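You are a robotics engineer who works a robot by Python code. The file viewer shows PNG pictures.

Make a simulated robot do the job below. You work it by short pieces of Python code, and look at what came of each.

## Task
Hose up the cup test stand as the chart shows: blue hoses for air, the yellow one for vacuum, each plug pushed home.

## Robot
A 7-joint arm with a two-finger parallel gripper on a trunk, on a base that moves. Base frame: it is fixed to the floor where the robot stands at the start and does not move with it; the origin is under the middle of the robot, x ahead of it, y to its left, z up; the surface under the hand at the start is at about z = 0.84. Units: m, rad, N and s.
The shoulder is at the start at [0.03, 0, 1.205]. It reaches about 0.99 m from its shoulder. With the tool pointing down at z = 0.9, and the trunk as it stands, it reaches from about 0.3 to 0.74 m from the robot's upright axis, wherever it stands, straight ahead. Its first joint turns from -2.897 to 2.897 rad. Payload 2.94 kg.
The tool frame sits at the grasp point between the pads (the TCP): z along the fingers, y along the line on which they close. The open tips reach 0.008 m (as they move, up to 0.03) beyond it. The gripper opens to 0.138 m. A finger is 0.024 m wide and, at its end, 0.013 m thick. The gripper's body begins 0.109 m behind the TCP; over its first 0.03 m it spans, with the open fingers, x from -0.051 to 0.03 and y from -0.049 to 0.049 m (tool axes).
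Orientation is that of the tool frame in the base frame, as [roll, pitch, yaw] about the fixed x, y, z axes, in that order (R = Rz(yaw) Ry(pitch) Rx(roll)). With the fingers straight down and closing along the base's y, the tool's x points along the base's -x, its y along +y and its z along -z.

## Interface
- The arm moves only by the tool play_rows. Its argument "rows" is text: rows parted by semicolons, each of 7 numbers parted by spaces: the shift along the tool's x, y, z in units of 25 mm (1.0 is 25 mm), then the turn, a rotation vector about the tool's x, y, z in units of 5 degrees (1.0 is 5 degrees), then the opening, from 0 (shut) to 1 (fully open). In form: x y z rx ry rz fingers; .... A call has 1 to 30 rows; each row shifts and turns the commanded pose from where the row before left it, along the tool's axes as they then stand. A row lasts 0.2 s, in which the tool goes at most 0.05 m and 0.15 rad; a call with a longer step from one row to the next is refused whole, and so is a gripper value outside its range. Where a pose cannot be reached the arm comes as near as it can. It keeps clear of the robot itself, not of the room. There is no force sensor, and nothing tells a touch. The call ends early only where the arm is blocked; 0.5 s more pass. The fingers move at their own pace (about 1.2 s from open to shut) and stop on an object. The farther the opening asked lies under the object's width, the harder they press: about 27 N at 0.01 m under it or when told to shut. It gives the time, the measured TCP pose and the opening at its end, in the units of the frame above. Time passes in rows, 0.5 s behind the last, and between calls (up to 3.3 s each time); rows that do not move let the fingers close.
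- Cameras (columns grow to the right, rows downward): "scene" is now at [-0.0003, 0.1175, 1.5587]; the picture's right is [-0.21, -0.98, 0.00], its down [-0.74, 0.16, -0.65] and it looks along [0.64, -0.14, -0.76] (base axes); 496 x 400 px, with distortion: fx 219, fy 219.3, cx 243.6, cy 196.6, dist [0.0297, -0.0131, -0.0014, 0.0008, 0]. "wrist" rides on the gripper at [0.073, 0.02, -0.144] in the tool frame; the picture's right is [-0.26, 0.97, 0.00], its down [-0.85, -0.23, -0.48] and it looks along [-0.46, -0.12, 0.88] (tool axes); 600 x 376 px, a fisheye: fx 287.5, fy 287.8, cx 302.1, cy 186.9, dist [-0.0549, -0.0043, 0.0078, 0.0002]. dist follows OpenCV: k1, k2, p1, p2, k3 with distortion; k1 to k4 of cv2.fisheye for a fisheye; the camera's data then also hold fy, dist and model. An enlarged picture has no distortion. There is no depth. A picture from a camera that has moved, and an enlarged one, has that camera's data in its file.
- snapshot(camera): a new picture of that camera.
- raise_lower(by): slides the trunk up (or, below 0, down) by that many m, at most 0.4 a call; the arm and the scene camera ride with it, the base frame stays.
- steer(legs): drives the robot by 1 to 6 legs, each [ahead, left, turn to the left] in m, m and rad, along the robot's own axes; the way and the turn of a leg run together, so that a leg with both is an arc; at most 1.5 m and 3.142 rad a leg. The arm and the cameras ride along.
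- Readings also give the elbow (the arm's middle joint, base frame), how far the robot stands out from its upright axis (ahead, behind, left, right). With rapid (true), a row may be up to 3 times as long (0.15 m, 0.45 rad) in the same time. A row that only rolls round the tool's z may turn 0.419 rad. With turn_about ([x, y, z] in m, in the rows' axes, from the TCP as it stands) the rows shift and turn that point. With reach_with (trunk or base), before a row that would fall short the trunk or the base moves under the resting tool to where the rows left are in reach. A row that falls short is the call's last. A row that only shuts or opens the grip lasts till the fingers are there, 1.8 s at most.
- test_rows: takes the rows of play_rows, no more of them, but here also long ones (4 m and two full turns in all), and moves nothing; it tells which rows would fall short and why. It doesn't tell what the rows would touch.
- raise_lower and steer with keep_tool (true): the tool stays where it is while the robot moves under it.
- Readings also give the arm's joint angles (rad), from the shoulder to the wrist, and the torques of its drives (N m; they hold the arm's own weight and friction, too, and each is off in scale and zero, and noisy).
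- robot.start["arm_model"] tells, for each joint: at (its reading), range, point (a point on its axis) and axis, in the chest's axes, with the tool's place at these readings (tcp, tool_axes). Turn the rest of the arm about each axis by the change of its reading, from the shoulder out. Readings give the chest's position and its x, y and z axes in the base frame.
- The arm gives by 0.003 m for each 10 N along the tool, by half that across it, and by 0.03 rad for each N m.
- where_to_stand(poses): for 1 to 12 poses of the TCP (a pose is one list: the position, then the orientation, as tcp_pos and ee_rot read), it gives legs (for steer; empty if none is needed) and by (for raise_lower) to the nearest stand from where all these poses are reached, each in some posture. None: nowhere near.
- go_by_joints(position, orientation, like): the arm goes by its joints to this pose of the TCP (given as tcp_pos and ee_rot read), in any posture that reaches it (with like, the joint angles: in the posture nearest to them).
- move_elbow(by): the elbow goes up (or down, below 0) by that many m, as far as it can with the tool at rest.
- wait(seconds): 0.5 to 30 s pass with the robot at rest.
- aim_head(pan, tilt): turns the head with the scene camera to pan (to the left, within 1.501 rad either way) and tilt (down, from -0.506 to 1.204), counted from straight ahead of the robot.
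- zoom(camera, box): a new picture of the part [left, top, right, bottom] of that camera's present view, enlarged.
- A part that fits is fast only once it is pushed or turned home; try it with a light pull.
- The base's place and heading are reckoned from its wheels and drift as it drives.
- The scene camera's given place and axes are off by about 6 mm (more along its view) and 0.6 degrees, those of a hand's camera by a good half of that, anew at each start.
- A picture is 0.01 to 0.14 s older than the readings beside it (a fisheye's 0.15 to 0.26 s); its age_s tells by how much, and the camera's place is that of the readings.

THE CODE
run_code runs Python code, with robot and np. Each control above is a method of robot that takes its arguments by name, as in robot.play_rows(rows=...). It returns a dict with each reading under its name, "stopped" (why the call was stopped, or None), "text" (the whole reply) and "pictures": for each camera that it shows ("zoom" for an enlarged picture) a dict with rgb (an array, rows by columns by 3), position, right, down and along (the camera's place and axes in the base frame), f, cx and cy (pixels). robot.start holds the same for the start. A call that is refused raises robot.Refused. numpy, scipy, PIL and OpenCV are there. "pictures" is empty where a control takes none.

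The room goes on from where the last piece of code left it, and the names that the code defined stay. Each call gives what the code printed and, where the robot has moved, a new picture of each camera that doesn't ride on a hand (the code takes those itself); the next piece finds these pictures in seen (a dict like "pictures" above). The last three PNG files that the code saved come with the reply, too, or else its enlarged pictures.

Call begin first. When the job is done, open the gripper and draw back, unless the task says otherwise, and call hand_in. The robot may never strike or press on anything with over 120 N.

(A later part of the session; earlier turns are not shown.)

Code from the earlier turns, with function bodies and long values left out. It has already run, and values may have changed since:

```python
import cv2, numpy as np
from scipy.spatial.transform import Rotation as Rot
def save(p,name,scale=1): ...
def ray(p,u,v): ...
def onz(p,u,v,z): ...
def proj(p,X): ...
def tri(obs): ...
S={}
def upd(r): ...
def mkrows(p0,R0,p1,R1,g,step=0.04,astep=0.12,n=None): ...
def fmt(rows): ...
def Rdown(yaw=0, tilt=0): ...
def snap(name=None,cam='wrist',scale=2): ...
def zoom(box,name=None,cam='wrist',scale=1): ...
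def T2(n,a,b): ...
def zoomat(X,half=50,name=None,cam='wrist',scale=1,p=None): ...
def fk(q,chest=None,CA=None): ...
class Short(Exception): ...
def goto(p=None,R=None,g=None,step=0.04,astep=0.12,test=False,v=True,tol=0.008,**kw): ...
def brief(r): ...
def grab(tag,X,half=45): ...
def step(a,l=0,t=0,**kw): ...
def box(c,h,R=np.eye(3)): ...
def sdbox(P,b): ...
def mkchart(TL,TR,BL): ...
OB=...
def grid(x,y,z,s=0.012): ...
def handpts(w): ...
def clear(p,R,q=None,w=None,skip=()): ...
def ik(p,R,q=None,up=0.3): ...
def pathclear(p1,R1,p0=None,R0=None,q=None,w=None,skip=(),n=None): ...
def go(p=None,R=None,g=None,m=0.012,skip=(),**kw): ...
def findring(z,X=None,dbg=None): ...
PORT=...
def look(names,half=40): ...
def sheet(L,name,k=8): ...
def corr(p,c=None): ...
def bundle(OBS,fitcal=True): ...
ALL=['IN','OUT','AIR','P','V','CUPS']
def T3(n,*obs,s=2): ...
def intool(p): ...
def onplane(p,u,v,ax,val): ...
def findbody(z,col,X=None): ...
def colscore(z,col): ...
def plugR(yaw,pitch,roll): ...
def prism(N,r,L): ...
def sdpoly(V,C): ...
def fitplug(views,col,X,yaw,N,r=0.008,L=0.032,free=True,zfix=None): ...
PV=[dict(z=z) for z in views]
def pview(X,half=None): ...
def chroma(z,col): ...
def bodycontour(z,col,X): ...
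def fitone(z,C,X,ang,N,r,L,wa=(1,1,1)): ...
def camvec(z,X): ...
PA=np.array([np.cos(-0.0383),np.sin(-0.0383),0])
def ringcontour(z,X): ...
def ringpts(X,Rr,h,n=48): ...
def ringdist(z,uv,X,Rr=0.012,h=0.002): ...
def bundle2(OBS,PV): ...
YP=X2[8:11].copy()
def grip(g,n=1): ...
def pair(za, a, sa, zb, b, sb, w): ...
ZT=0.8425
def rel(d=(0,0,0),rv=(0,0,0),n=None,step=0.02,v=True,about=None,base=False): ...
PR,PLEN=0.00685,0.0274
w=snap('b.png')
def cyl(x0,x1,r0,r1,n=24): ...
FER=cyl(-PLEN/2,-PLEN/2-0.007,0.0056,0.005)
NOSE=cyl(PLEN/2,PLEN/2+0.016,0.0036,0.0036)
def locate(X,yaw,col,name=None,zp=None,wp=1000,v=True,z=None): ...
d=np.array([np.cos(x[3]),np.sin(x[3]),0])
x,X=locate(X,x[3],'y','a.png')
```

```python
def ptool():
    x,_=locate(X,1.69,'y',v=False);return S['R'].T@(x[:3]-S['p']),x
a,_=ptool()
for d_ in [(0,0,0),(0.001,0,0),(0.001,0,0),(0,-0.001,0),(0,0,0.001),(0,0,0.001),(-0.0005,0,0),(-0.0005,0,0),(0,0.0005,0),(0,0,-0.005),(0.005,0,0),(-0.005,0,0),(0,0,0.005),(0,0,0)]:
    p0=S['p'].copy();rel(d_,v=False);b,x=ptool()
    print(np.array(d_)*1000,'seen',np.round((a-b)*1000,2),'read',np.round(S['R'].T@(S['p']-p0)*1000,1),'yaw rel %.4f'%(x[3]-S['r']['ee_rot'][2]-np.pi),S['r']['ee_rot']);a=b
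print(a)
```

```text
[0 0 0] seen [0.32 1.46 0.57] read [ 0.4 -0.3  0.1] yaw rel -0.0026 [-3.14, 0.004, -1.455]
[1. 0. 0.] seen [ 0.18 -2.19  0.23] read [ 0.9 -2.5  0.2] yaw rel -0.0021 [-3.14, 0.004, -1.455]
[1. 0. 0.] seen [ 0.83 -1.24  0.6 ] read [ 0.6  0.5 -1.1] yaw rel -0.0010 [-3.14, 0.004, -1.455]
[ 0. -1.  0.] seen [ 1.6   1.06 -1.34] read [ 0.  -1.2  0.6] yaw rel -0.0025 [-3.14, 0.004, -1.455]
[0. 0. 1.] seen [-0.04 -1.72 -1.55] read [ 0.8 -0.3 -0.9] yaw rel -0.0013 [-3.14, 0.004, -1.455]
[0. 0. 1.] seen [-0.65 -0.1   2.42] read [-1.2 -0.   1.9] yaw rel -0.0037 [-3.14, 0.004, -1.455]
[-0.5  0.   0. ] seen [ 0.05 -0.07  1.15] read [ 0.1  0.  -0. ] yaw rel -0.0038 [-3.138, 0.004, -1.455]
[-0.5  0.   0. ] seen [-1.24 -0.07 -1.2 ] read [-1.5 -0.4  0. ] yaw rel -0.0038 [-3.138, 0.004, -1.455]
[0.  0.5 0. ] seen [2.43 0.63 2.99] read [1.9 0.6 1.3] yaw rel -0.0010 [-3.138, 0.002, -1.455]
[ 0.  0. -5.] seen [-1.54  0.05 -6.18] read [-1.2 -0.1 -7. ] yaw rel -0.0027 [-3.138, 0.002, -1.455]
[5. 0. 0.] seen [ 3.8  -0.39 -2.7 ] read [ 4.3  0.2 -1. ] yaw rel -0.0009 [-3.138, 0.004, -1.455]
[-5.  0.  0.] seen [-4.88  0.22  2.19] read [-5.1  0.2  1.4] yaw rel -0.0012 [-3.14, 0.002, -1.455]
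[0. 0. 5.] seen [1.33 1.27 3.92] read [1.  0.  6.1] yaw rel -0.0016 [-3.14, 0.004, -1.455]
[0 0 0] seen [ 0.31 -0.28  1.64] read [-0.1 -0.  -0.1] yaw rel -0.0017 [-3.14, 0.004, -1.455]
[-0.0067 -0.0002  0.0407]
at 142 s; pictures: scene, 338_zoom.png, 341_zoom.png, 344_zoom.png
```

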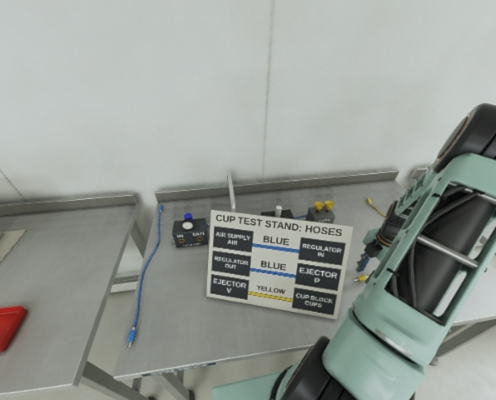

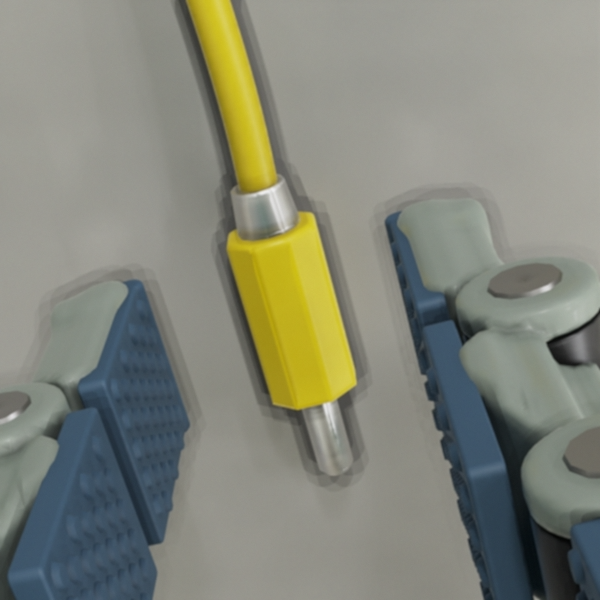

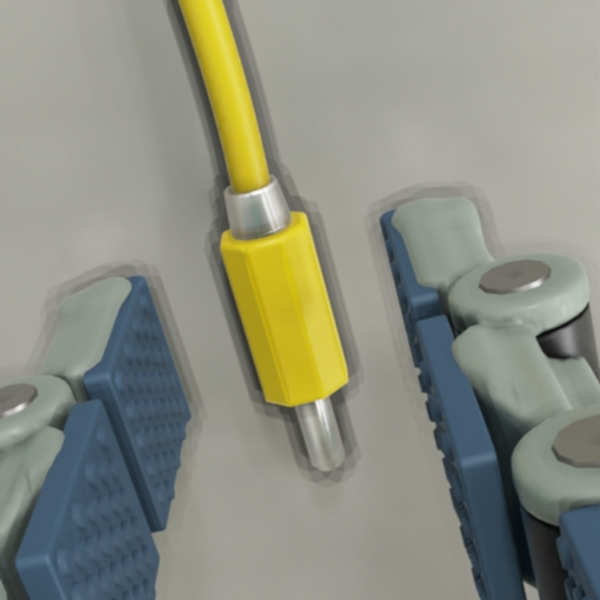

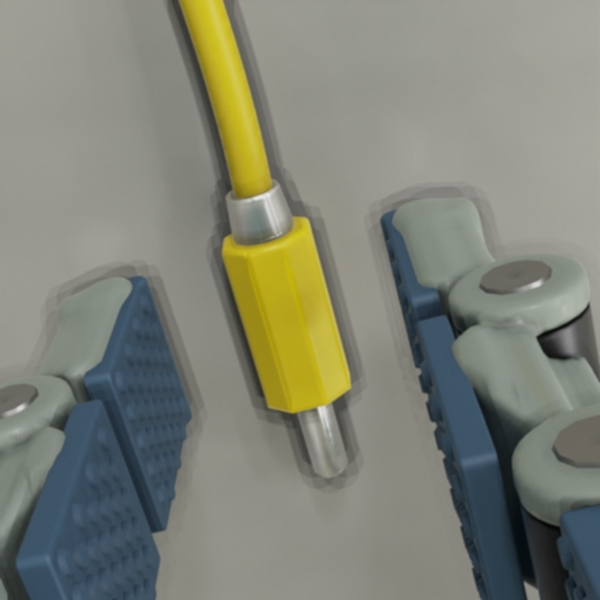

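```python
log=[]
for i in range(24):
    r=upd(robot.wait(seconds=0.5));b,x=ptool()
    log.append(np.r_[r['clock'],-(S['R']@b)*1000,S['p']*1000,np.array(r['chest position'])*1000,S['q']*1000])
log=np.array(log);L=log-log.mean(0);L[:,0]=log[:,0]
np.set_printoptions(linewidth=200);print(np.round(L,1))
save(S['z'],'a.png',0.5)
```

```text
[[142.8  -0.    0.   -0.    0.   -0.   -0.    0.    0.1   0.    0.    0.    0.    0.    0.    0.    0. ]
 [143.3   0.    0.   -0.1   0.   -0.   -0.    0.   -0.    0.    0.    0.    0.    0.    0.    0.    0. ]
 [143.8   0.   -0.    0.1   0.   -0.   -0.    0.   -0.    0.    0.    0.    0.    0.    0.    0.    0. ]
 [144.3   0.    0.   -0.    0.   -0.   -0.    0.   -0.    0.    0.    0.    0.    0.    0.    0.    0. ]
 [144.9  -0.   -0.    0.1   0.   -0.   -0.    0.   -0.    0.    0.    0.    0.    0.    0.    0.    0. ]
 [145.4  -0.   -0.   -0.    0.   -0.   -0.    0.   -0.    0.    0.    0.    0.    0.    0.    0.    0. ]
 [145.9   0.   -0.   -0.    0.   -0.   -0.    0.   -0.    0.    0.    0.    0.    0.    0.    0.    0. ]
 [146.4   0.    0.   -0.    0.   -0.   -0.    0.   -0.    0.    0.    0.    0.    0.    0.    0.    0. ]
 [146.9  -0.   -0.   -0.1   0.   -0.   -0.    0.   -0.    0.    0.    0.    0.    0.    0.    0.    0. ]
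 [147.4  -0.   -0.    0.1   0.   -0.   -0.    0.   -0.    0.    0.    0.    0.    0.    0.    0.    0. ]
 [147.9  -0.   -0.    0.1   0.   -0.   -0.    0.   -0.    0.    0.    0.    0.    0.    0.    0.    0. ]
 [148.4   0.   -0.    0.1   0.   -0.   -0.    0.   -0.    0.    0.    0.    0.    0.    0.    0.    0. ]
 [148.9  -0.    0.    0.    0.   -0.   -0.    0.   -0.    0.    0.    0.    0.    0.    0.    0.    0. ]
 [149.4  -0.   -0.    0.1   0.   -0.   -0.    0.   -0.    0.    0.    0.    0.    0.    0.    0.    0. ]
 [150.   -0.   -0.   -0.    0.   -0.   -0.    0.   -0.    0.    0.    0.    0.    0.    0.    0.    0. ]
 [150.5   0.   -0.   -0.    0.   -0.   -0.    0.   -0.    0.    0.    0.    0.    0.    0.    0.    0. ]
 [151.    0.    0.   -0.1   0.   -0.   -0.    0.   -0.    0.    0.    0.    0.    0.    0.    0.    0. ]
 [151.5  -0.    0.   -0.1   0.   -0.   -0.    0.   -0.    0.    0.    0.    0.    0.    0.    0.    0. ]
 [152.   -0.   -0.    0.1   0.   -0.   -0.    0.   -0.    0.    0.    0.    0.    0.    0.    0.    0. ]
 [152.5   0.   -0.    0.1   0.   -0.   -0.    0.   -0.    0.    0.    0.    0.    0.    0.    0.    0. ]
 [153.    0.   -0.    0.1   0.   -0.   -0.    0.   -0.    0.    0.    0.    0.    0.    0.    0.    0. ]
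 [153.5  -0.   -0.   -0.    0.   -0.   -0.    0.   -0.    0.    0.    0.    0.    0.    0.    0.    0. ]
 [154.    0.    0.   -0.1   0.   -0.   -0.    0.   -0.    0.    0.    0.    0.    0.    0.    0.    0. ]
 [154.6   0.    0.   -0.    0.   -0.   -0.    0.   -0.    0.    0.    0.    0.    0.    0.    0.    0. ]]
at 155 s; pictures: scene, a.png
```

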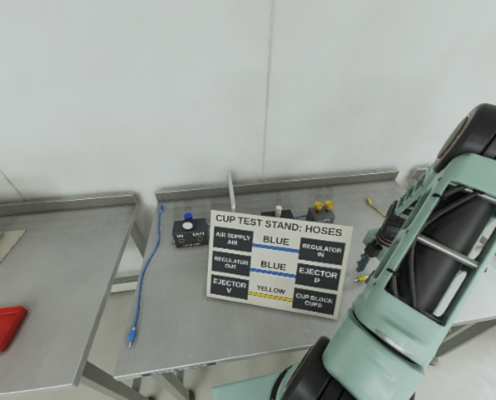

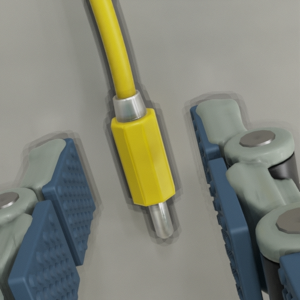

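```python
log=[]
for i in range(20):
    r=rel((0,0,0),v=False);b,x=ptool()
    CA=np.array(r['chest axes'])
    log.append(np.r_[r['clock'],-(S['R']@b)*1000,S['p']*1000,np.array(r['chest position'])*1000,CA[0,1]*1000,CA[0,2]*1000,CA[1,2]*1000,S['q']*1000])
log=np.array(log);L=log-log.mean(0);L[:,0]=log[:,0]
print('t | seen xyz | read xyz | chest xyz | chest rot | q');print(np.round(L,1))
save(S['z'],'a.png',0.5)
```

```text
t | seen xyz | read xyz | chest xyz | chest rot | q
[[154.8  -0.    0.   -0.1   0.    0.   -0.    0.   -0.    0.   -0.    0.    0.    0.    0.    0.    0.    0.    0.    0. ]
 [155.1   0.   -0.    0.1   0.    0.   -0.    0.   -0.    0.   -0.    0.    0.    0.    0.    0.    0.    0.    0.    0. ]
 [155.4  -0.    0.   -0.1   0.    0.   -0.    0.   -0.    0.   -0.    0.    0.    0.    0.    0.    0.    0.    0.    0. ]
 [155.7   0.    0.    0.    0.    0.   -0.    0.   -0.    0.   -0.    0.    0.    0.    0.    0.    0.    0.    0.    0. ]
 [156.   -0.   -0.    0.1   0.    0.   -0.    0.   -0.    0.   -0.    0.    0.    0.    0.    0.    0.    0.    0.    0. ]
 [156.3  -0.   -0.   -0.    0.    0.   -0.    0.   -0.    0.   -0.    0.    0.    0.    0.    0.    0.    0.    0.    0. ]
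 [156.6   0.    0.   -0.    0.    0.   -0.    0.   -0.    0.   -0.    0.    0.    0.    0.    0.    0.    0.    0.    0. ]
 [156.9  -0.    0.    0.    0.    0.   -0.    0.   -0.    0.   -0.    0.    0.    0.    0.    0.    0.    0.    0.    0. ]
 [157.2   0.    0.   -0.    0.    0.   -0.    0.   -0.    0.   -0.    0.    0.    0.    0.    0.    0.    0.    0.    0. ]
 [157.5  -0.   -0.    0.1   0.    0.   -0.    0.   -0.    0.   -0.    0.    0.    0.    0.    0.    0.    0.    0.    0. ]
 [157.8   0.   -0.    0.1   0.    0.   -0.    0.   -0.    0.   -0.    0.    0.    0.    0.    0.    0.    0.    0.    0. ]
 [158.1  -0.    0.   -0.1   0.    0.   -0.    0.   -0.    0.   -0.    0.    0.    0.    0.    0.    0.    0.    0.    0. ]
 [158.4  -0.    0.    0.    0.    0.   -0.    0.   -0.    0.   -0.    0.    0.    0.    0.    0.    0.    0.    0.    0. ]
 [158.7   0.    0.   -0.    0.    0.   -0.    0.   -0.    0.   -0.    0.    0.    0.    0.    0.    0.    0.    0.    0. ]
 [159.   -0.   -0.   -0.    0.    0.   -0.    0.   -0.    0.   -0.    0.    0.    0.    0.    0.    0.    0.    0.    0. ]
 [159.3   0.    0.    0.    0.    0.   -0.    0.   -0.    0.   -0.    0.    0.    0.    0.    0.    0.    0.    0.    0. ]
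 [159.6  -0.    0.    0.    0.    0.   -0.    0.   -0.    0.   -0.    0.    0.    0.    0.    0.    0.    0.    0.    0. ]
 [159.9   0.    0.   -0.1   0.    0.   -0.    0.   -0.    0.   -0.    0.    0.    0.    0.    0.    0.    0.    0.    0. ]
 [160.2  -0.   -0.    0.1   0.    0.   -0.    0.   -0.    0.   -0.    0.    0.    0.    0.    0.    0.    0.    0.    0. ]
 [160.5   0.    0.   -0.    0.    0.   -0.    0.   -0.    0.   -0.    0.    0.    0.    0.    0.    0.    0.    0.    0. ]]
at 161 s; pictures: scene, a.png
```

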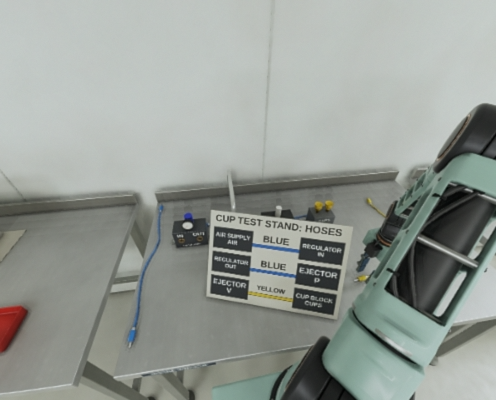

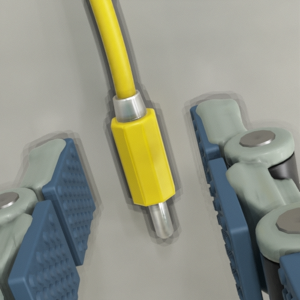

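```python
b0,_=ptool();c0=np.array(S['r']['chest position']);p00=S['p'].copy();cum=np.zeros(3)
def show(tag):
    b,x=ptool();print(tag,S['r']['clock'],'err',np.round((b0-b-cum)*1000,1),'readerr',np.round((S['R'].T@(S['p']-p00)-cum)*1000,1),'chest',np.round(S['R'].T@(np.array(S['r']['chest position'])-c0)*1000,1))
for d_ in [(0.001,0,0),(0,0.001,0),(0,0,-0.001),(-0.001,0,0),(0,-0.001,0),(0,0,0.001),(0.0003,0,0),(-0.0003,0,0)]:
    rel(d_,v=False);cum+=d_;show('move')
    for k in range(3): upd(robot.wait(seconds=0.5));show('  wait')
save(S['z'],'a.png',0.5)
```

```text
move 161.0 err [-1.8 -0.2 -1.1] readerr [-0.6  0.2  0.8] chest [0. 0. 0.]
  wait 161.5 err [-1.   0.1 -1.2] readerr [-0.7  0.2  0.8] chest [-0.1 -0.   0. ]
  wait 162.0 err [-0.9 -0.  -1.2] readerr [-0.7  0.2  0.8] chest [0. 0. 0.]
  wait 162.5 err [-0.9 -0.  -1.2] readerr [-0.7  0.2  0.8] chest [0. 0. 0.]
move 163.0 err [-0.6 -1.1 -1.3] readerr [-0.9 -0.1 -2.3] chest [-0.1 -0.  -0.1]
  wait 163.5 err [-0.9 -1.1 -1.9] readerr [-0.9 -0.1 -2.3] chest [0. 0. 0.]
  wait 164.0 err [-0.9 -1.2 -1.8] readerr [-0.9 -0.1 -2.3] chest [0. 0. 0.]
  wait 164.5 err [-0.9 -1.2 -1.9] readerr [-0.9 -0.1 -2.3] chest [0. 0. 0.]
move 164.8 err [-0.9 -1.2 -1. ] readerr [-0.9 -0.1 -1.3] chest [0. 0. 0.]
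  wait 165.3 err [-0.9 -1.2 -1. ] readerr [-0.9 -0.1 -1.3] chest [0. 0. 0.]
  wait 165.8 err [-0.9 -1.2 -1. ] readerr [-0.9 -0.1 -1.3] chest [0. 0. 0.]
  wait 166.3 err [-0.9 -1.2 -1. ] readerr [-0.9 -0.1 -1.3] chest [0. 0. 0.]
move 166.6 err [ 0.1 -1.2 -1. ] readerr [ 0.1 -0.1 -1.3] chest [0. 0. 0.]
  wait 167.1 err [ 0.1 -1.2 -1. ] readerr [ 0.1 -0.1 -1.3] chest [0. 0. 0.]
  wait 167.6 err [ 0.1 -1.1 -1. ] readerr [ 0.1 -0.1 -1.3] chest [0. 0. 0.]
  wait 168.1 err [ 0.1 -1.1 -0.9] readerr [ 0.1 -0.1 -1.3] chest [0. 0. 0.]
move 168.6 err [-0.7  0.4 -0.8] readerr [ 0.8 -0.1  0.2] chest [-0.1 -0.1  0. ]
  wait 169.1 err [-1.3 -0.8 -0.8] readerr [0.9 0.  0.3] chest [0. 0. 0.]
  wait 169.6 err [-1.5 -0.9 -0.6] readerr [0.9 0.  0.3] chest [0. 0. 0.]
  wait 170.1 err [-1.4 -0.9 -0.7] readerr [0.9 0.  0.3] chest [0. 0. 0.]
move 170.7 err [-1.3 -0.  -2.3] readerr [ 0.4  0.2 -0.8] chest [ 0.1  0.  -0. ]
  wait 171.2 err [-0.4  0.2 -1.6] readerr [ 0.4  0.2 -0.8] chest [-0.1 -0.   0. ]
  wait 171.7 err [-0.5  0.2 -1.6] readerr [ 0.3  0.2 -0.8] chest [0. 0. 0.]
  wait 172.2 err [-0.7  0.2 -1.3] readerr [ 0.3  0.2 -0.8] chest [0. 0. 0.]
move 172.4 err [-1.   0.2 -1.4] readerr [-0.   0.2 -0.8] chest [0. 0. 0.]
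  wait 172.9 err [-1.   0.2 -1.4] readerr [-0.   0.2 -0.8] chest [0. 0. 0.]
  wait 173.4 err [-0.9  0.2 -1.4] readerr [-0.   0.2 -0.8] chest [0. 0. 0.]
  wait 173.9 err [-1.   0.2 -1.3] readerr [-0.   0.2 -0.8] chest [0. 0. 0.]
move 174.2 err [-0.5  0.2 -1.6] readerr [ 0.3  0.2 -0.8] chest [0. 0. 0.]
  wait 174.7 err [-0.7  0.3 -1.3] readerr [ 0.3  0.2 -0.8] chest [0. 0. 0.]
  wait 175.2 err [-0.7  0.2 -1.4] readerr [ 0.3  0.2 -0.8] chest [0. 0. 0.]
  wait 175.7 err [-0.7  0.2 -1.4] readerr [ 0.3  0.2 -0.8] chest [0. 0. 0.]
at 176 s; pictures: scene, a.png
```

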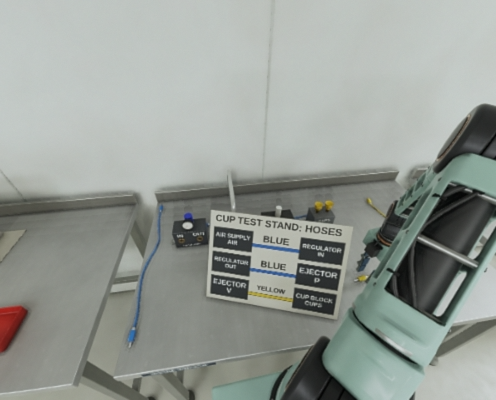

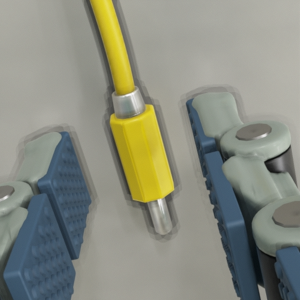

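```python
def settle(t=0.6): return upd(robot.wait(seconds=t))
b,x=ptool();print(b)
rel(b-[-0.006,0,0.0225],step=0.01);settle()
b,x=ptool();print(b,x);z0=S['z'];GR=dict(b=b,R=S['R'].T@plugR(*x[3:]))
grip(0);settle();brief(S['r'])
HB=[275,130,345,215]
h0=zoom(HB)
rel([0,0,-0.04],step=0.01);settle()
h1=zoom(HB)
save(np.hstack([h0['rgb'],h1['rgb']]),'a.png',1.5)
```

```text
[-0.006  -0.0003  0.0422]
t 176.6 p [ 0.4613 -0.2822  0.8702] rot [-3.14   0.002 -1.455] w 0.0345 elb [0.3143, -0.1475, 1.4319] q [0.955, 0.803, 0.11, 1.841, -0.157, 0.506, -2.424] 
[-0.0045  0.0015  0.0233] [ 0.4593 -0.2778  0.8469  1.6875 -0.0001  0.0125]
t 178.5 p [ 0.4613 -0.2821  0.8702] rot [-3.14   0.002 -1.455] w 0.014 elb [0.3177, -0.1457, 1.432] q [0.955, 0.801, 0.11, 1.843, -0.157, 0.504, -2.424] 
t 179.7 p [ 0.4604 -0.2829  0.9089] rot [-3.14   0.002 -1.455] w 0.0 elb [0.3059, -0.1283, 1.4533] q [0.949, 0.717, 0.103, 1.855, -0.12, 0.574, -2.454]
at 180 s; pictures: scene, a.png
```

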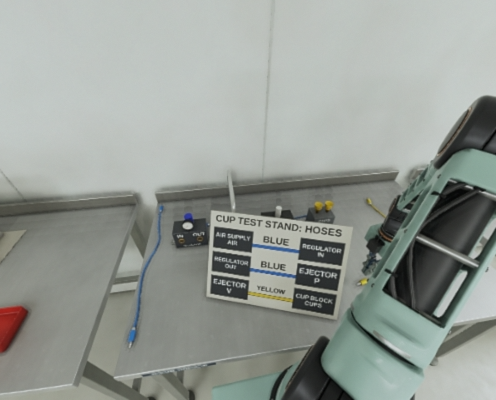

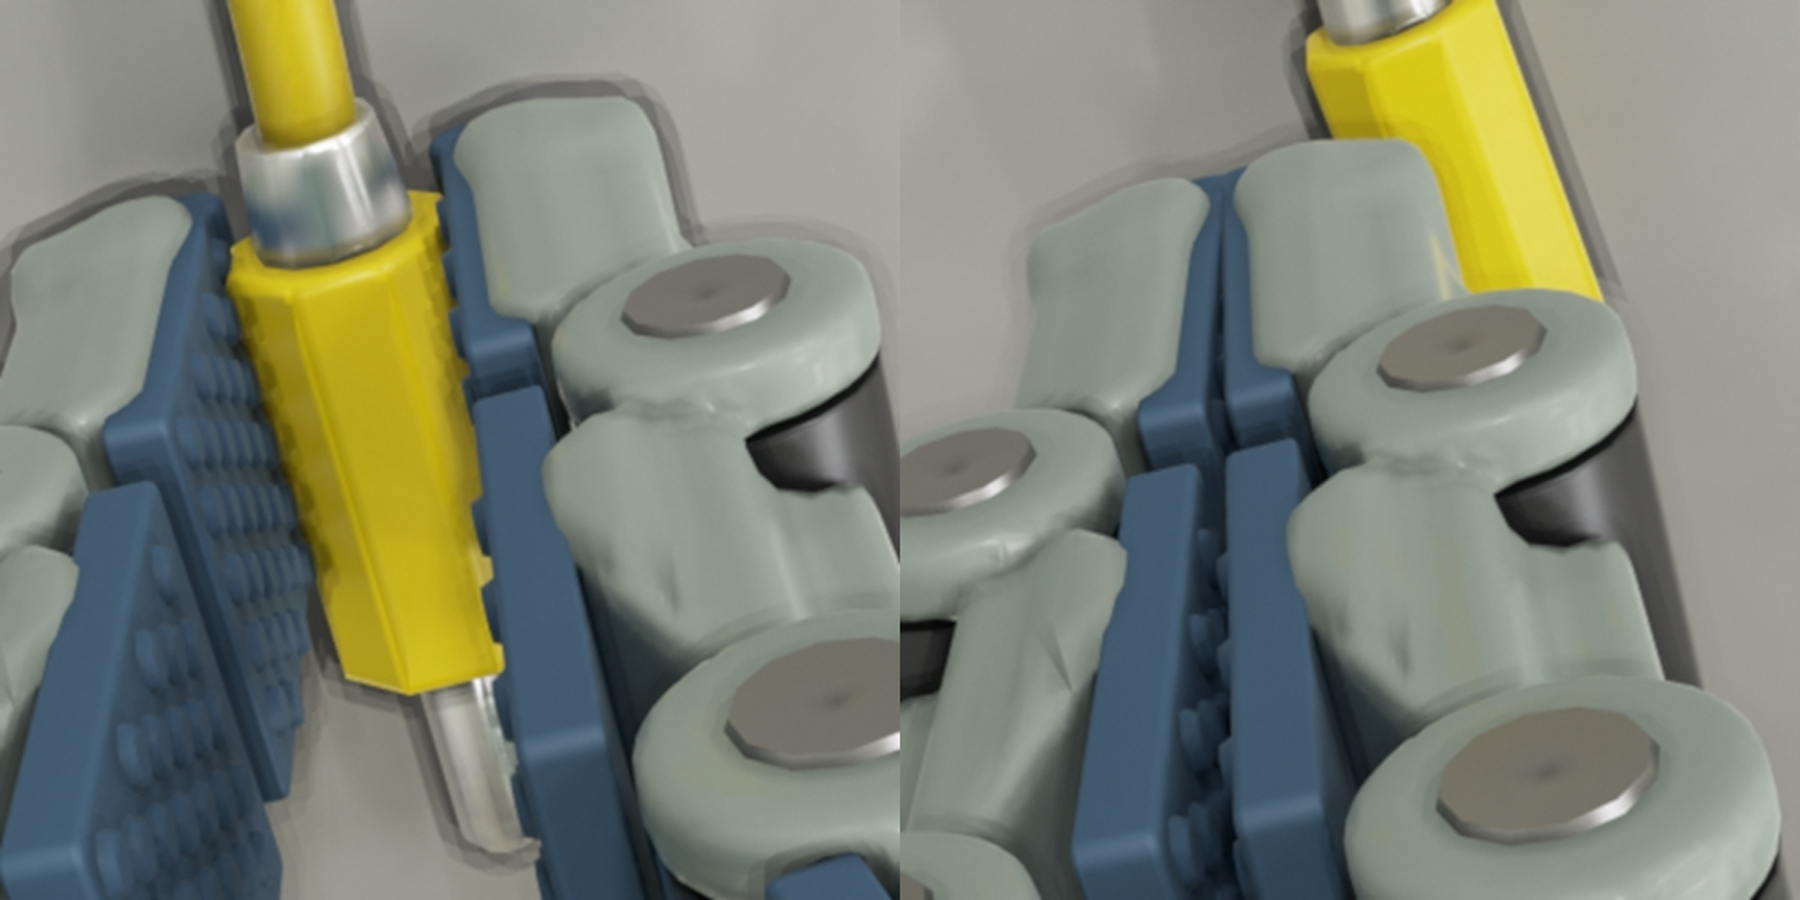

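```python
grip(0.3);settle()
w=snap('b.png')
X=onz(corr(w),335,150,0.8495)
x,X=locate(X,1.75,'y','a.png')
```

```text
plug [ 0.4472 -0.2775  0.8474  1.7955 -0.      0.0141] e 0.10 on table [ 0.4473 -0.2783  0.8495] tool [-0.0069  0.0127  0.0612]
at 182 s; pictures: scene, b.png, a.png
```

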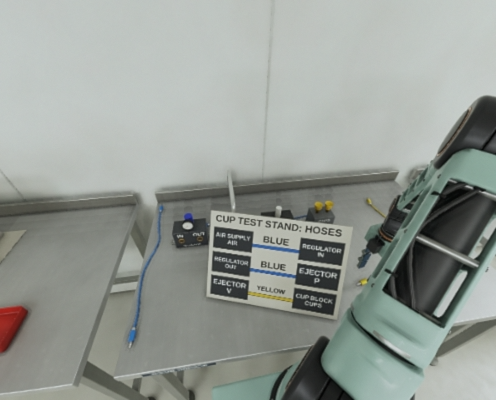

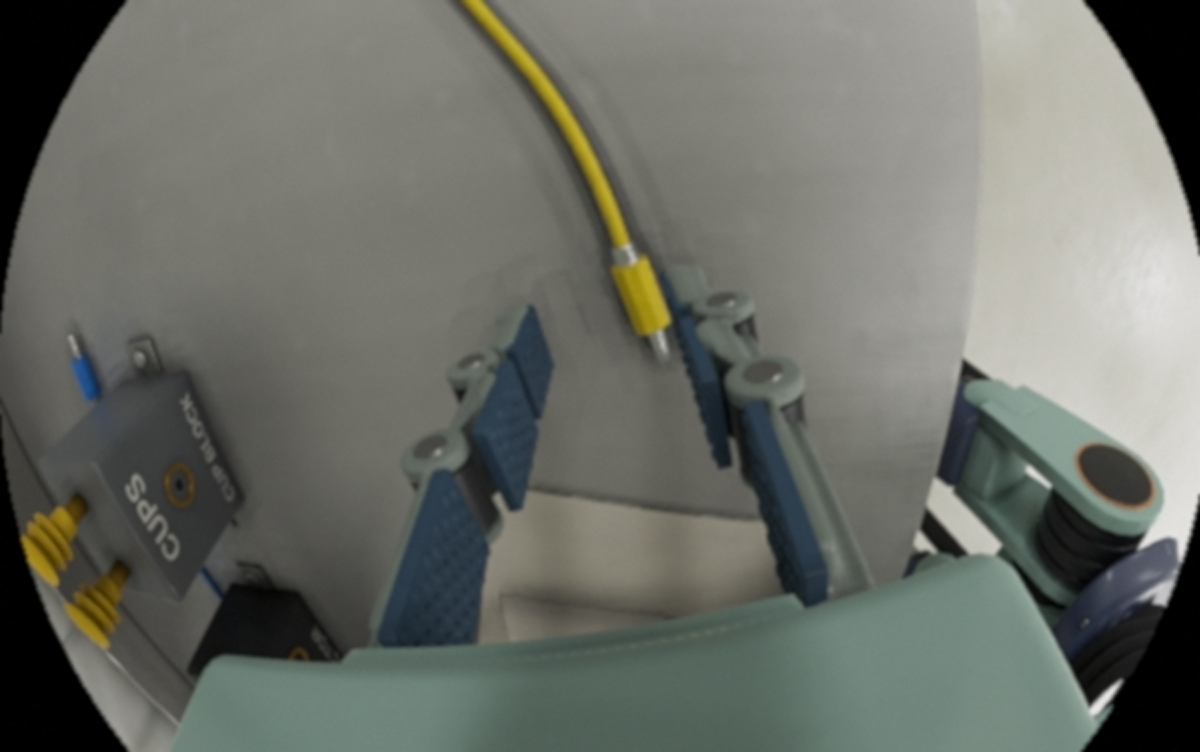

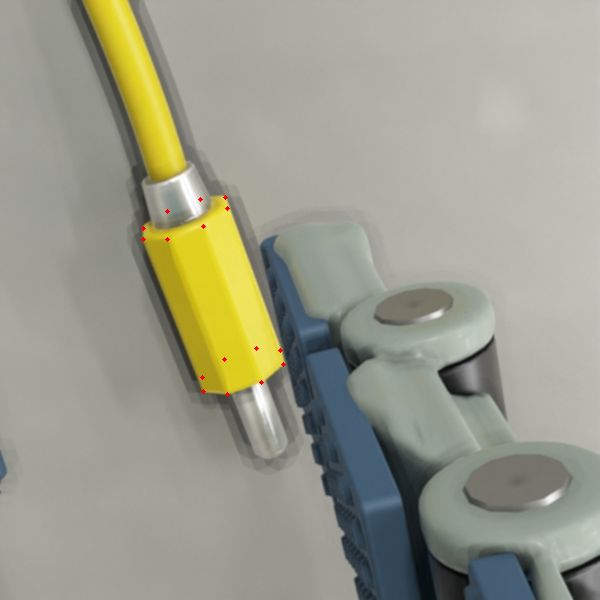

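```python
def ptool(X,yaw,col):
    x,_=locate(X,yaw,col,v=False);return S['R'].T@(x[:3]-S['p']),x
d=np.array([np.cos(x[3]),np.sin(x[3]),0])
go(np.r_[(x[:3]-0.006*d)[:2],0.885],Rdown(x[3]),g=0.22,m=0.005);settle()
b,x=ptool(X,1.8,'y');print(b,x)
rel(b-[-0.006,0,0.024],step=0.01);settle()
for i in range(5):
    b,x=ptool(X,1.8,'y');print(b,S['p'],S['r']['joint torques'])
    if i<4: rel([0,0,0.0015],v=False);settle()
save(S['z'],'a.png',1.5)
```

```text
t 182.6 p [ 0.4494 -0.283   0.8851] rot [-3.141  0.    -1.347] w 0.0306 elb [0.3028, -0.1432, 1.4473] q [0.983, 0.756, 0.12, 1.88, -0.166, 0.515, -2.539] 
[-0.0059  0.0009  0.0385] [ 0.4473 -0.2776  0.8469  1.7965 -0.      0.0086]
t 184.0 p [ 0.448  -0.2836  0.8714] rot [-3.141  0.    -1.347] w 0.0306 elb [0.3083, -0.1494, 1.4388] q [0.981, 0.791, 0.115, 1.871, -0.173, 0.489, -2.536] 
[-0.0053 -0.0006  0.0263] [ 0.4481 -0.2836  0.8715] [0.16, -17.2, 0.57, -3.51, 0.12, 0.06, -0.01]
[-0.0071 -0.0002  0.0227] [ 0.4489 -0.2836  0.8699] [0.23, -17.04, 0.56, -3.64, 0.09, 0.04, -0.03]
[-0.0058 -0.0001  0.0236] [ 0.4491 -0.2831  0.8701] [0.75, -16.32, 0.06, -3.87, -0.09, -0.24, -0.03]
[-0.0056 -0.0001  0.0234] [ 0.4491 -0.2831  0.8701] [0.38, -15.43, 0.13, -2.98, -0.02, -0.24, -0.07]
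[-0.0057 -0.0001  0.0236] [ 0.4491 -0.2831  0.8701] [0.43, -13.76, 0.0, -2.61, -0.01, -0.42, -0.04]
at 189 s; pictures: scene, a.png
```

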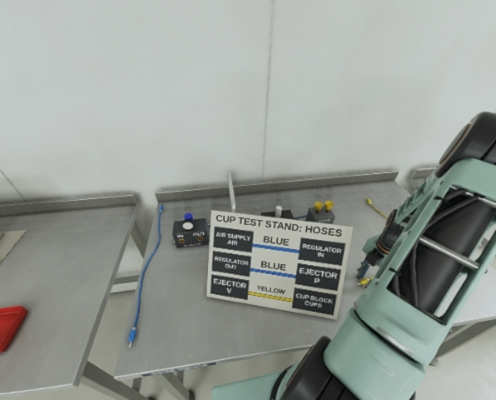

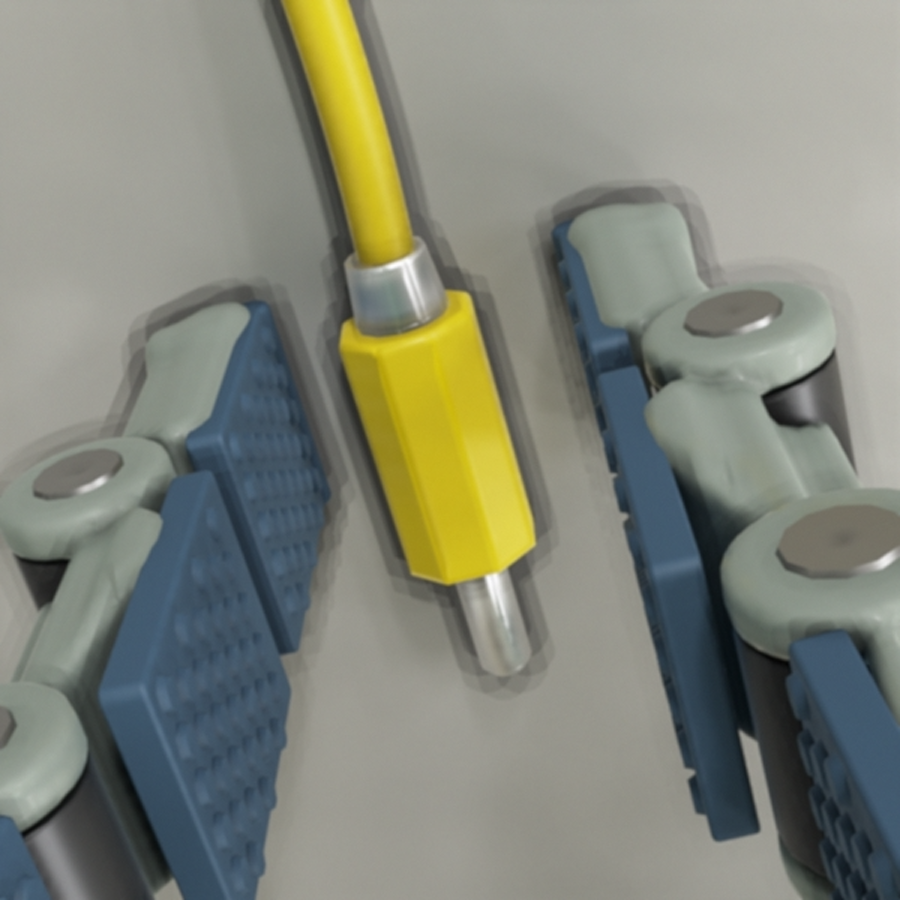

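```python
rel([0,0,-0.0045],v=False);settle();b,x=ptool(X,1.8,'y');print(b,S['p'],S['r']['joint torques'])
ims=[]
def hand(tag=''):
    z=zoom(HB);im=cv2.resize(z['rgb'],(450,450));cv2.putText(im,tag+' w%.4f'%S['w'],(5,20),0,0.6,(255,0,0),2);ims.append(im);return z
def show(name='a.png',k=4):
    L=list(ims);ims.clear()
    while len(L)%k and len(L)>k: L.append(L[0]*0)
    save(np.vstack([np.hstack(L[i:i+k]) for i in range(0,len(L),k)]),name)
grip(0.125);settle();hand('0.125')
grip(0.085);settle();hand('0.085')
grip(0.055);settle();hand('0.055')
rel([0,0,-0.003],v=False);settle();hand('up3')
rel([0,0,-0.004],v=False);settle();hand('up7')
rel([0,0,-0.008],v=False);settle();hand('up15')
settle(3);hand('wait')
show();brief(S['r'])
```

```text
[-0.0057 -0.0001  0.0235] [ 0.4491 -0.2831  0.8702] [0.16, -17.02, 0.59, -3.12, 0.12, 0.06, -0.08]
t 199.7 p [ 0.4456 -0.2822  0.8848] rot [-3.141  0.    -1.347] w 0.014 elb [0.3021, -0.1434, 1.4449] q [0.99, 0.757, 0.124, 1.881, -0.173, 0.511, -2.538]
at 200 s; pictures: scene, a.png
```

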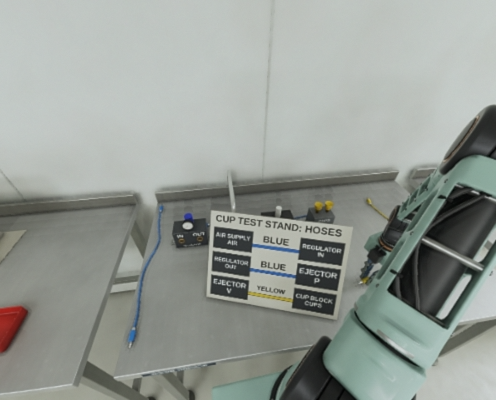

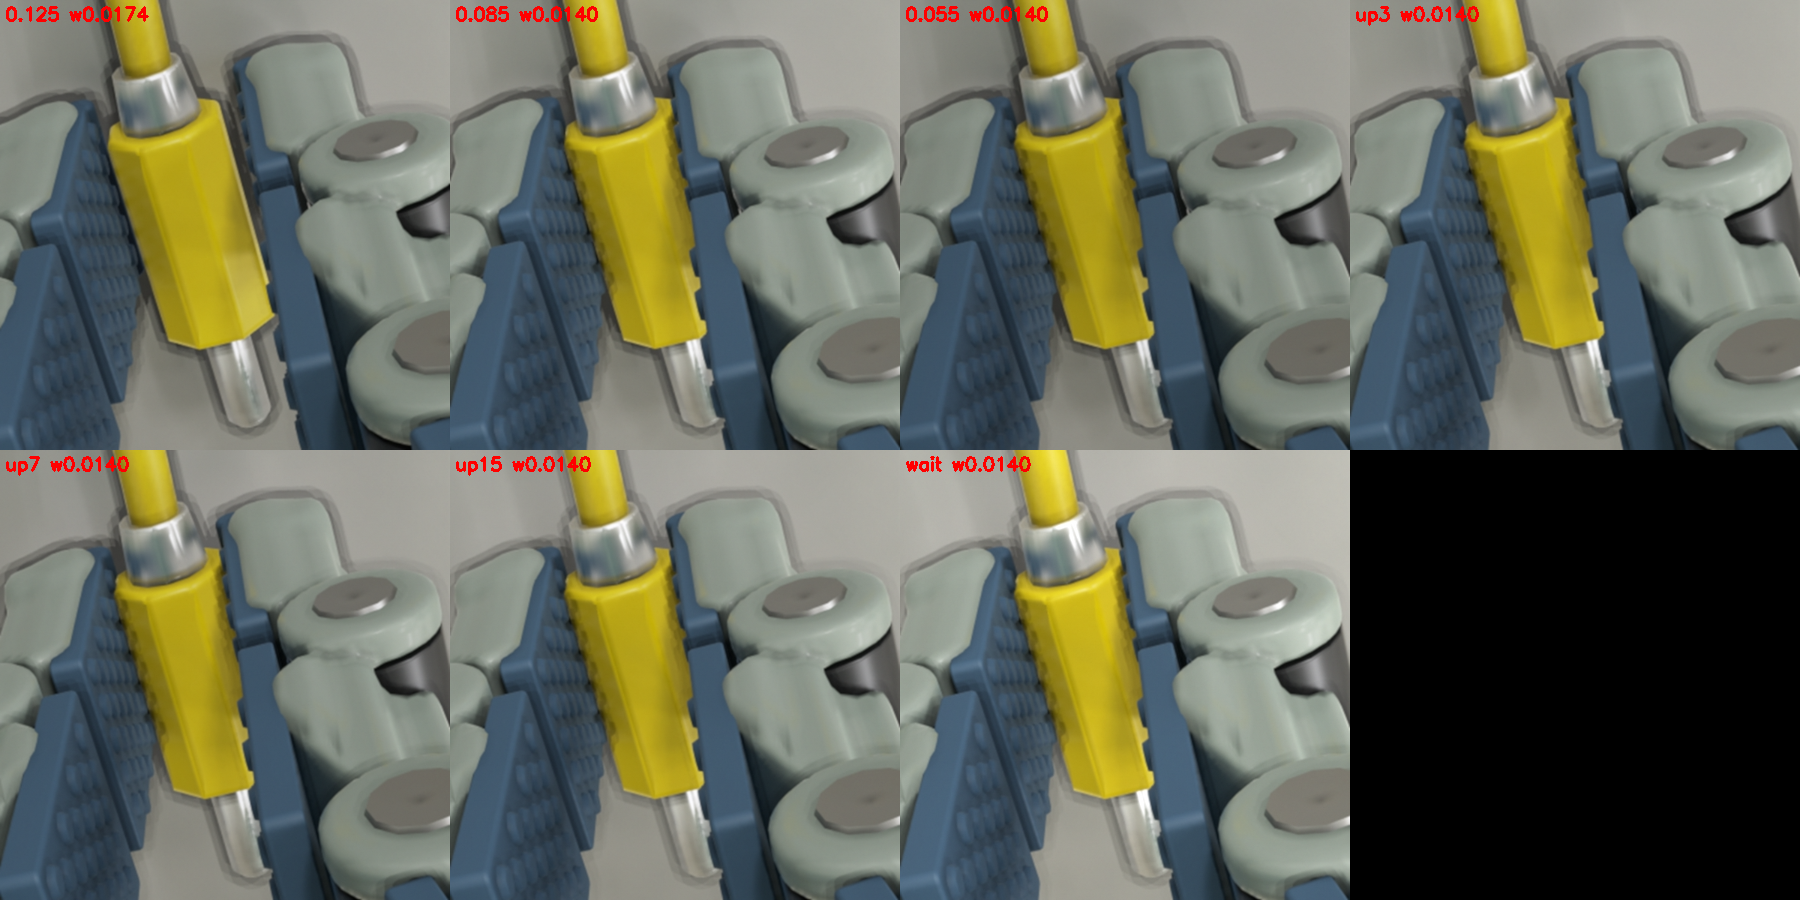

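```python
GR=dict(b=b.copy(),R=S['R'].T@plugR(*x[3:]));print(GR)
IB=[262,160,362,260]
zi=zoom(IB);save(zi,'a.png',2)
v=PV[3];x1,e=fitone(v['z'],v['C'],YP,np.array([2.66,0,0]),8,PR,PLEN,(10,1000,1000));zc=corr(v['z']);Rp=plugR(*x1[3:])
# rectify the side view into the plug's mid plane, 0.05 mm a pixel
n=x1[:3]-zc['position'];n/=np.linalg.norm(n);ex=Rp[:,0];ey=np.cross(n,ex);ey/=np.linalg.norm(ey)
gx,gy=np.meshgrid(np.arange(-600,800)*5e-5,np.arange(-200,200)*5e-5)
uv=proj(zc,x1[:3]+gx.reshape(-1,1)*ex+gy.reshape(-1,1)*ey).reshape(400,1400,2).astype(np.float32)
im=cv2.remap(v['z']['rgb'],uv[...,0],uv[...,1],cv2.INTER_CUBIC)
for k in range(-30,40,5): cv2.line(im,(600+k*20,0),(600+k*20,25),(255,0,0),1);cv2.putText(im,str(k),(603+k*20,20),0,0.5,(255,0,0),1)
save(im,'b.png')
```

```text
{'b': array([-0.0057, -0.0001,  0.0235]), 'R': array([[-1.    ,  0.0024,  0.0001],
       [ 0.0024,  1.    , -0.0045],
       [-0.0001, -0.0045, -1.    ]])}
at 200 s; pictures: a.png, b.png
```

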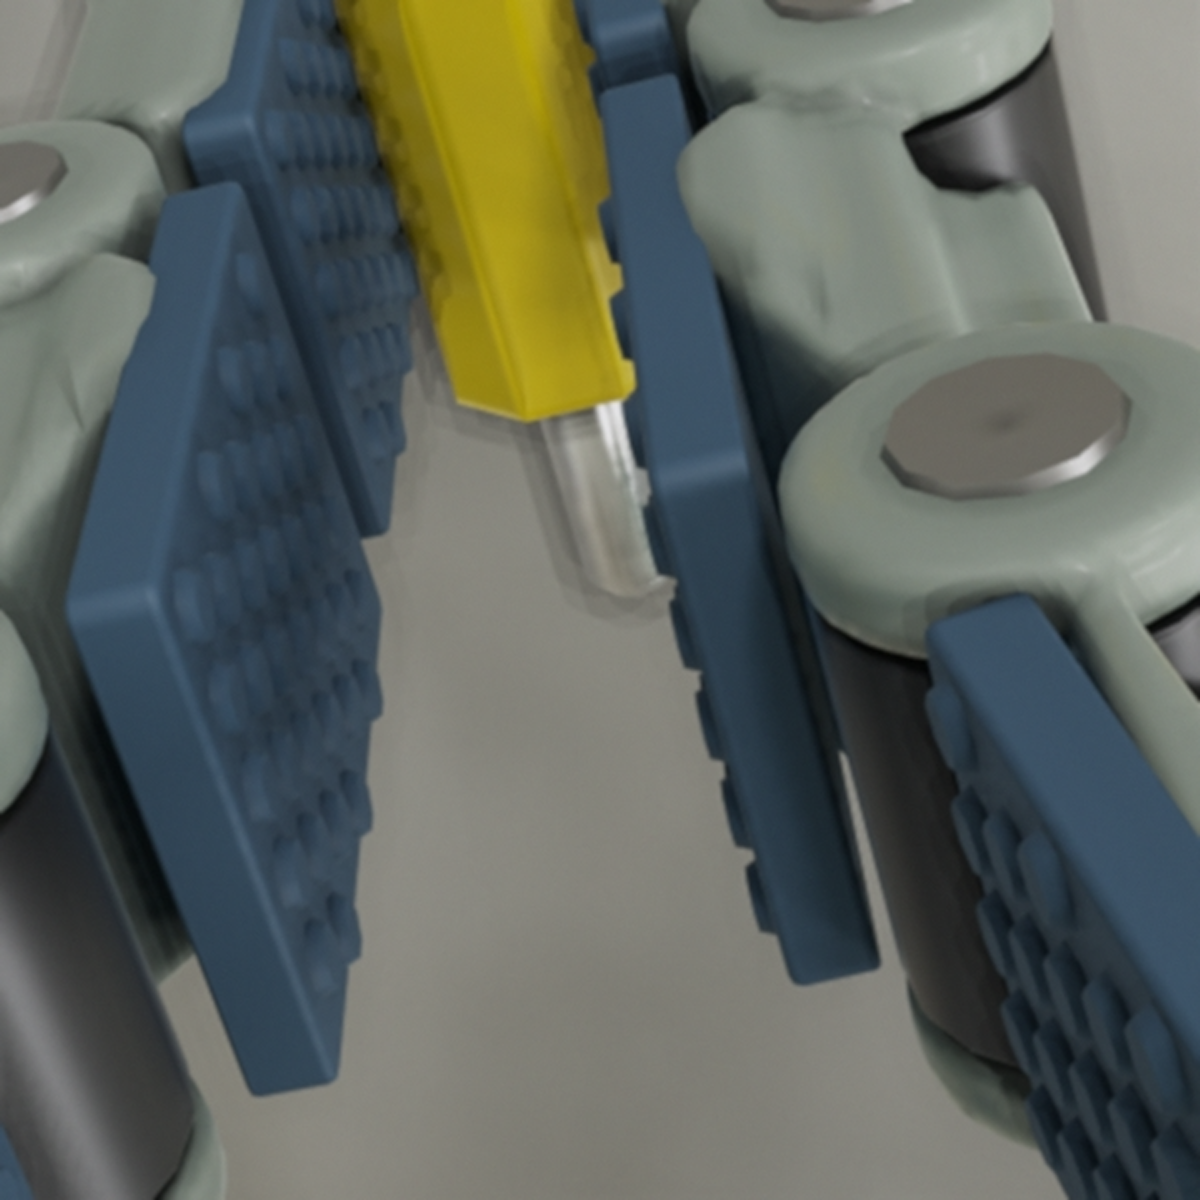

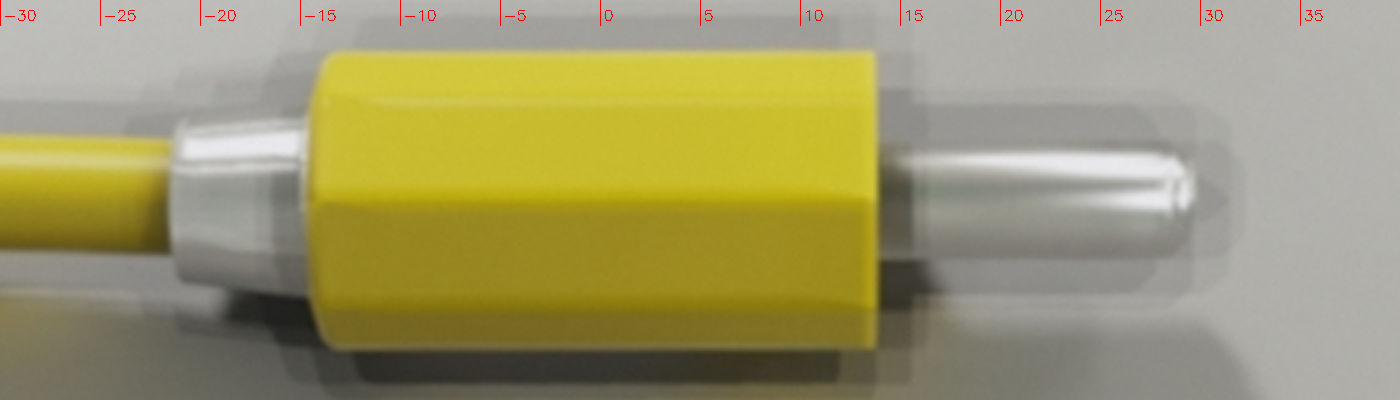

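```python
YAW=-0.0383
BT=np.array([-0.0052,0.0,0.0222])       # plug centre in the tool
def tip(): return BT+np.array([-0.0298,0,0])
def standoff(n,gap,R=None):
    R=Rdown(YAW) if R is None else R
    return PORT[n]-PA*gap-R@tip()
go([0.47,-0.28,0.93],Rdown(1.6),step=0.02)
go([0.57,-0.24,0.93],Rdown(0.9),step=0.02,astep=0.08)
print(S['w'])
go([0.615,-0.14,0.92],Rdown(0.3),step=0.02,astep=0.08)
go(standoff('V',0.03),Rdown(YAW),step=0.02,astep=0.08);settle()
w=snap('a.png');z=zoom(IB,'b.png',scale=1.5)
```

```text
t 200.7 p [ 0.4727 -0.2831  0.9318] rot [-3.137 -0.001 -1.541] w 0.014 elb [0.3056, -0.1192, 1.4675] q [0.923, 0.679, 0.098, 1.836, -0.105, 0.628, -2.36] 
t 202.9 p [ 0.5705 -0.2365  0.929 ] rot [ 3.138 -0.005 -2.241] w 0.014 elb [0.378, -0.0752, 1.4432] q [0.599, 0.766, -0.07, 1.663, 0.068, 0.717, -1.597] 
0.014
[(0.0081, 'cam', 'chart', 1.0), (0.0362, 'body', 'chart', 0.27), (0.05, 'fing', 'table', 1.0), (0.0528, 'wr', 'chart', 0.18)] 1.1256417749049883e-05 [ 0.2881  0.7703 -0.2125  1.713   0.2346  0.6833 -0.9202]
Traceback (most recent call last):
  File "code46", line 11, in <module>
    go([0.615,-0.14,0.92],Rdown(0.3),step=0.02,astep=0.08)
    ~~^^^^^^^^^^^^^^^^^^^^^^^^^^^^^^^^^^^^^^^^^^^^^^^^^^^^
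  File "code17", line 62, in go
    if c[0][0]<m or e>0.005: print(c[:4],e,q);raise Short('clearance')
                                              ^^^^^^^^^^^^^^^^^^^^^^^^
Short: clearance
at 203 s; pictures: scene
```

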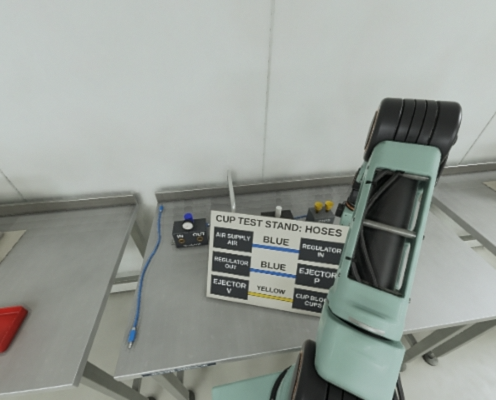

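```python
OB['table']=box([0.68,-0.1,0.8],[0.38,0.62,0.04])
def Rport(roll=0,pitch=0): return Rot.from_rotvec(PA*roll).as_matrix()@Rdown(YAW,pitch)
for n in ALL:
    for roll in (0,0.3,0.55):
        out=[]
        for gap in(0.02,0.006,-0.016):
            R=Rport(roll);p=standoff(n,gap,R);q,e=ik(p,R,np.array([0.0,0.77,0,1.6,0,0.7,0]));c=clear(p,R,q);out.append([k for k in c if k[0]<0.014][:3])
        print(n,roll,out)
w=snap('a.png')
```

```text
IN 0 [[], [], [(0.0043, 'fing', 'reg'), (0.0138, 'fing', 'gauge')]]
IN 0.3 [[], [], [(0.0041, 'fing', 'reg'), (0.0136, 'fing', 'gauge')]]
IN 0.55 [[(-0.0262, 'wr', 'chart'), (-0.0135, 'fore', 'chart'), (-0.0107, 'j6', 'chart')], [(-0.0132, 'wr', 'chart'), (-0.0061, 'fore', 'chart'), (-0.0005, 'j6', 'chart')], [(0.0045, 'fing', 'reg'), (0.0084, 'wr', 'chart'), (0.0095, 'fore', 'chart')]]
OUT 0 [[(0.0098, 'body', 'chart')], [], [(0.0066, 'fing', 'reg')]]
OUT 0.3 [[(-0.0281, 'wr', 'chart'), (0.0043, 'body', 'chart'), (0.0132, 'cam', 'chart')], [(-0.0142, 'wr', 'chart'), (0.0049, 'cam', 'chart')], [(-0.0003, 'cam', 'chart'), (0.0069, 'fing', 'reg'), (0.0078, 'wr', 'chart')]]
OUT 0.55 [[(-0.01, 'wr', 'chart'), (-0.0073, 'cam', 'chart'), (0.0, 'fore', 'chart')], [(-0.0189, 'cam', 'chart'), (0.0033, 'wr', 'chart'), (0.0105, 'fore', 'chart')], [(-0.0228, 'cam', 'chart'), (0.0006, 'body', 'pipe'), (0.0072, 'fing', 'reg')]]
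AIR 0 [[(-0.0124, 'cam', 'chart'), (-0.0056, 'wr', 'chart'), (0.0041, 'body', 'chart')], [(-0.024, 'cam', 'chart'), (0.0077, 'wr', 'chart')], [(-0.0177, 'cam', 'chart'), (0.0051, 'fing', 'air'), (0.0077, 'body', 'pipe')]]
AIR 0.3 [[(-0.0275, 'cam', 'chart')], [(-0.0209, 'cam', 'chart')], [(-0.0026, 'cam', 'chart'), (0.0054, 'fing', 'air'), (0.0101, 'body', 'pipe2')]]
AIR 0.55 [[(-0.0145, 'cam', 'chart')], [(-0.0029, 'cam', 'chart')], [(0.0058, 'fing', 'air'), (0.0134, 'body', 'pipe2')]]
P 0 [[(-0.0081, 'cam', 'chart')], [(0.0035, 'cam', 'chart')], [(0.0032, 'fing', 'ej')]]
P 0.3 [[(0.007, 'cam', 'chart')], [], [(0.003, 'fing', 'ej')]]
P 0.55 [[], [], [(0.0034, 'fing', 'ej')]]
V 0 [[(0.0111, 'cam', 'chart')], [], [(0.0051, 'fing', 'ej')]]
V 0.3 [[], [], [(0.0054, 'fing', 'ej')]]
V 0.55 [[], [(0.0017, 'body', 'cups')], [(-0.0009, 'body', 'cups'), (0.0058, 'fing', 'ej')]]
CUPS 0 [[], [], [(0.0037, 'fing', 'cup')]]
CUPS 0.3 [[], [], [(0.004, 'fing', 'cup')]]
CUPS 0.55 [[], [], [(0.0044, 'fing', 'cup')]]
at 203 s; pictures: a.png
```

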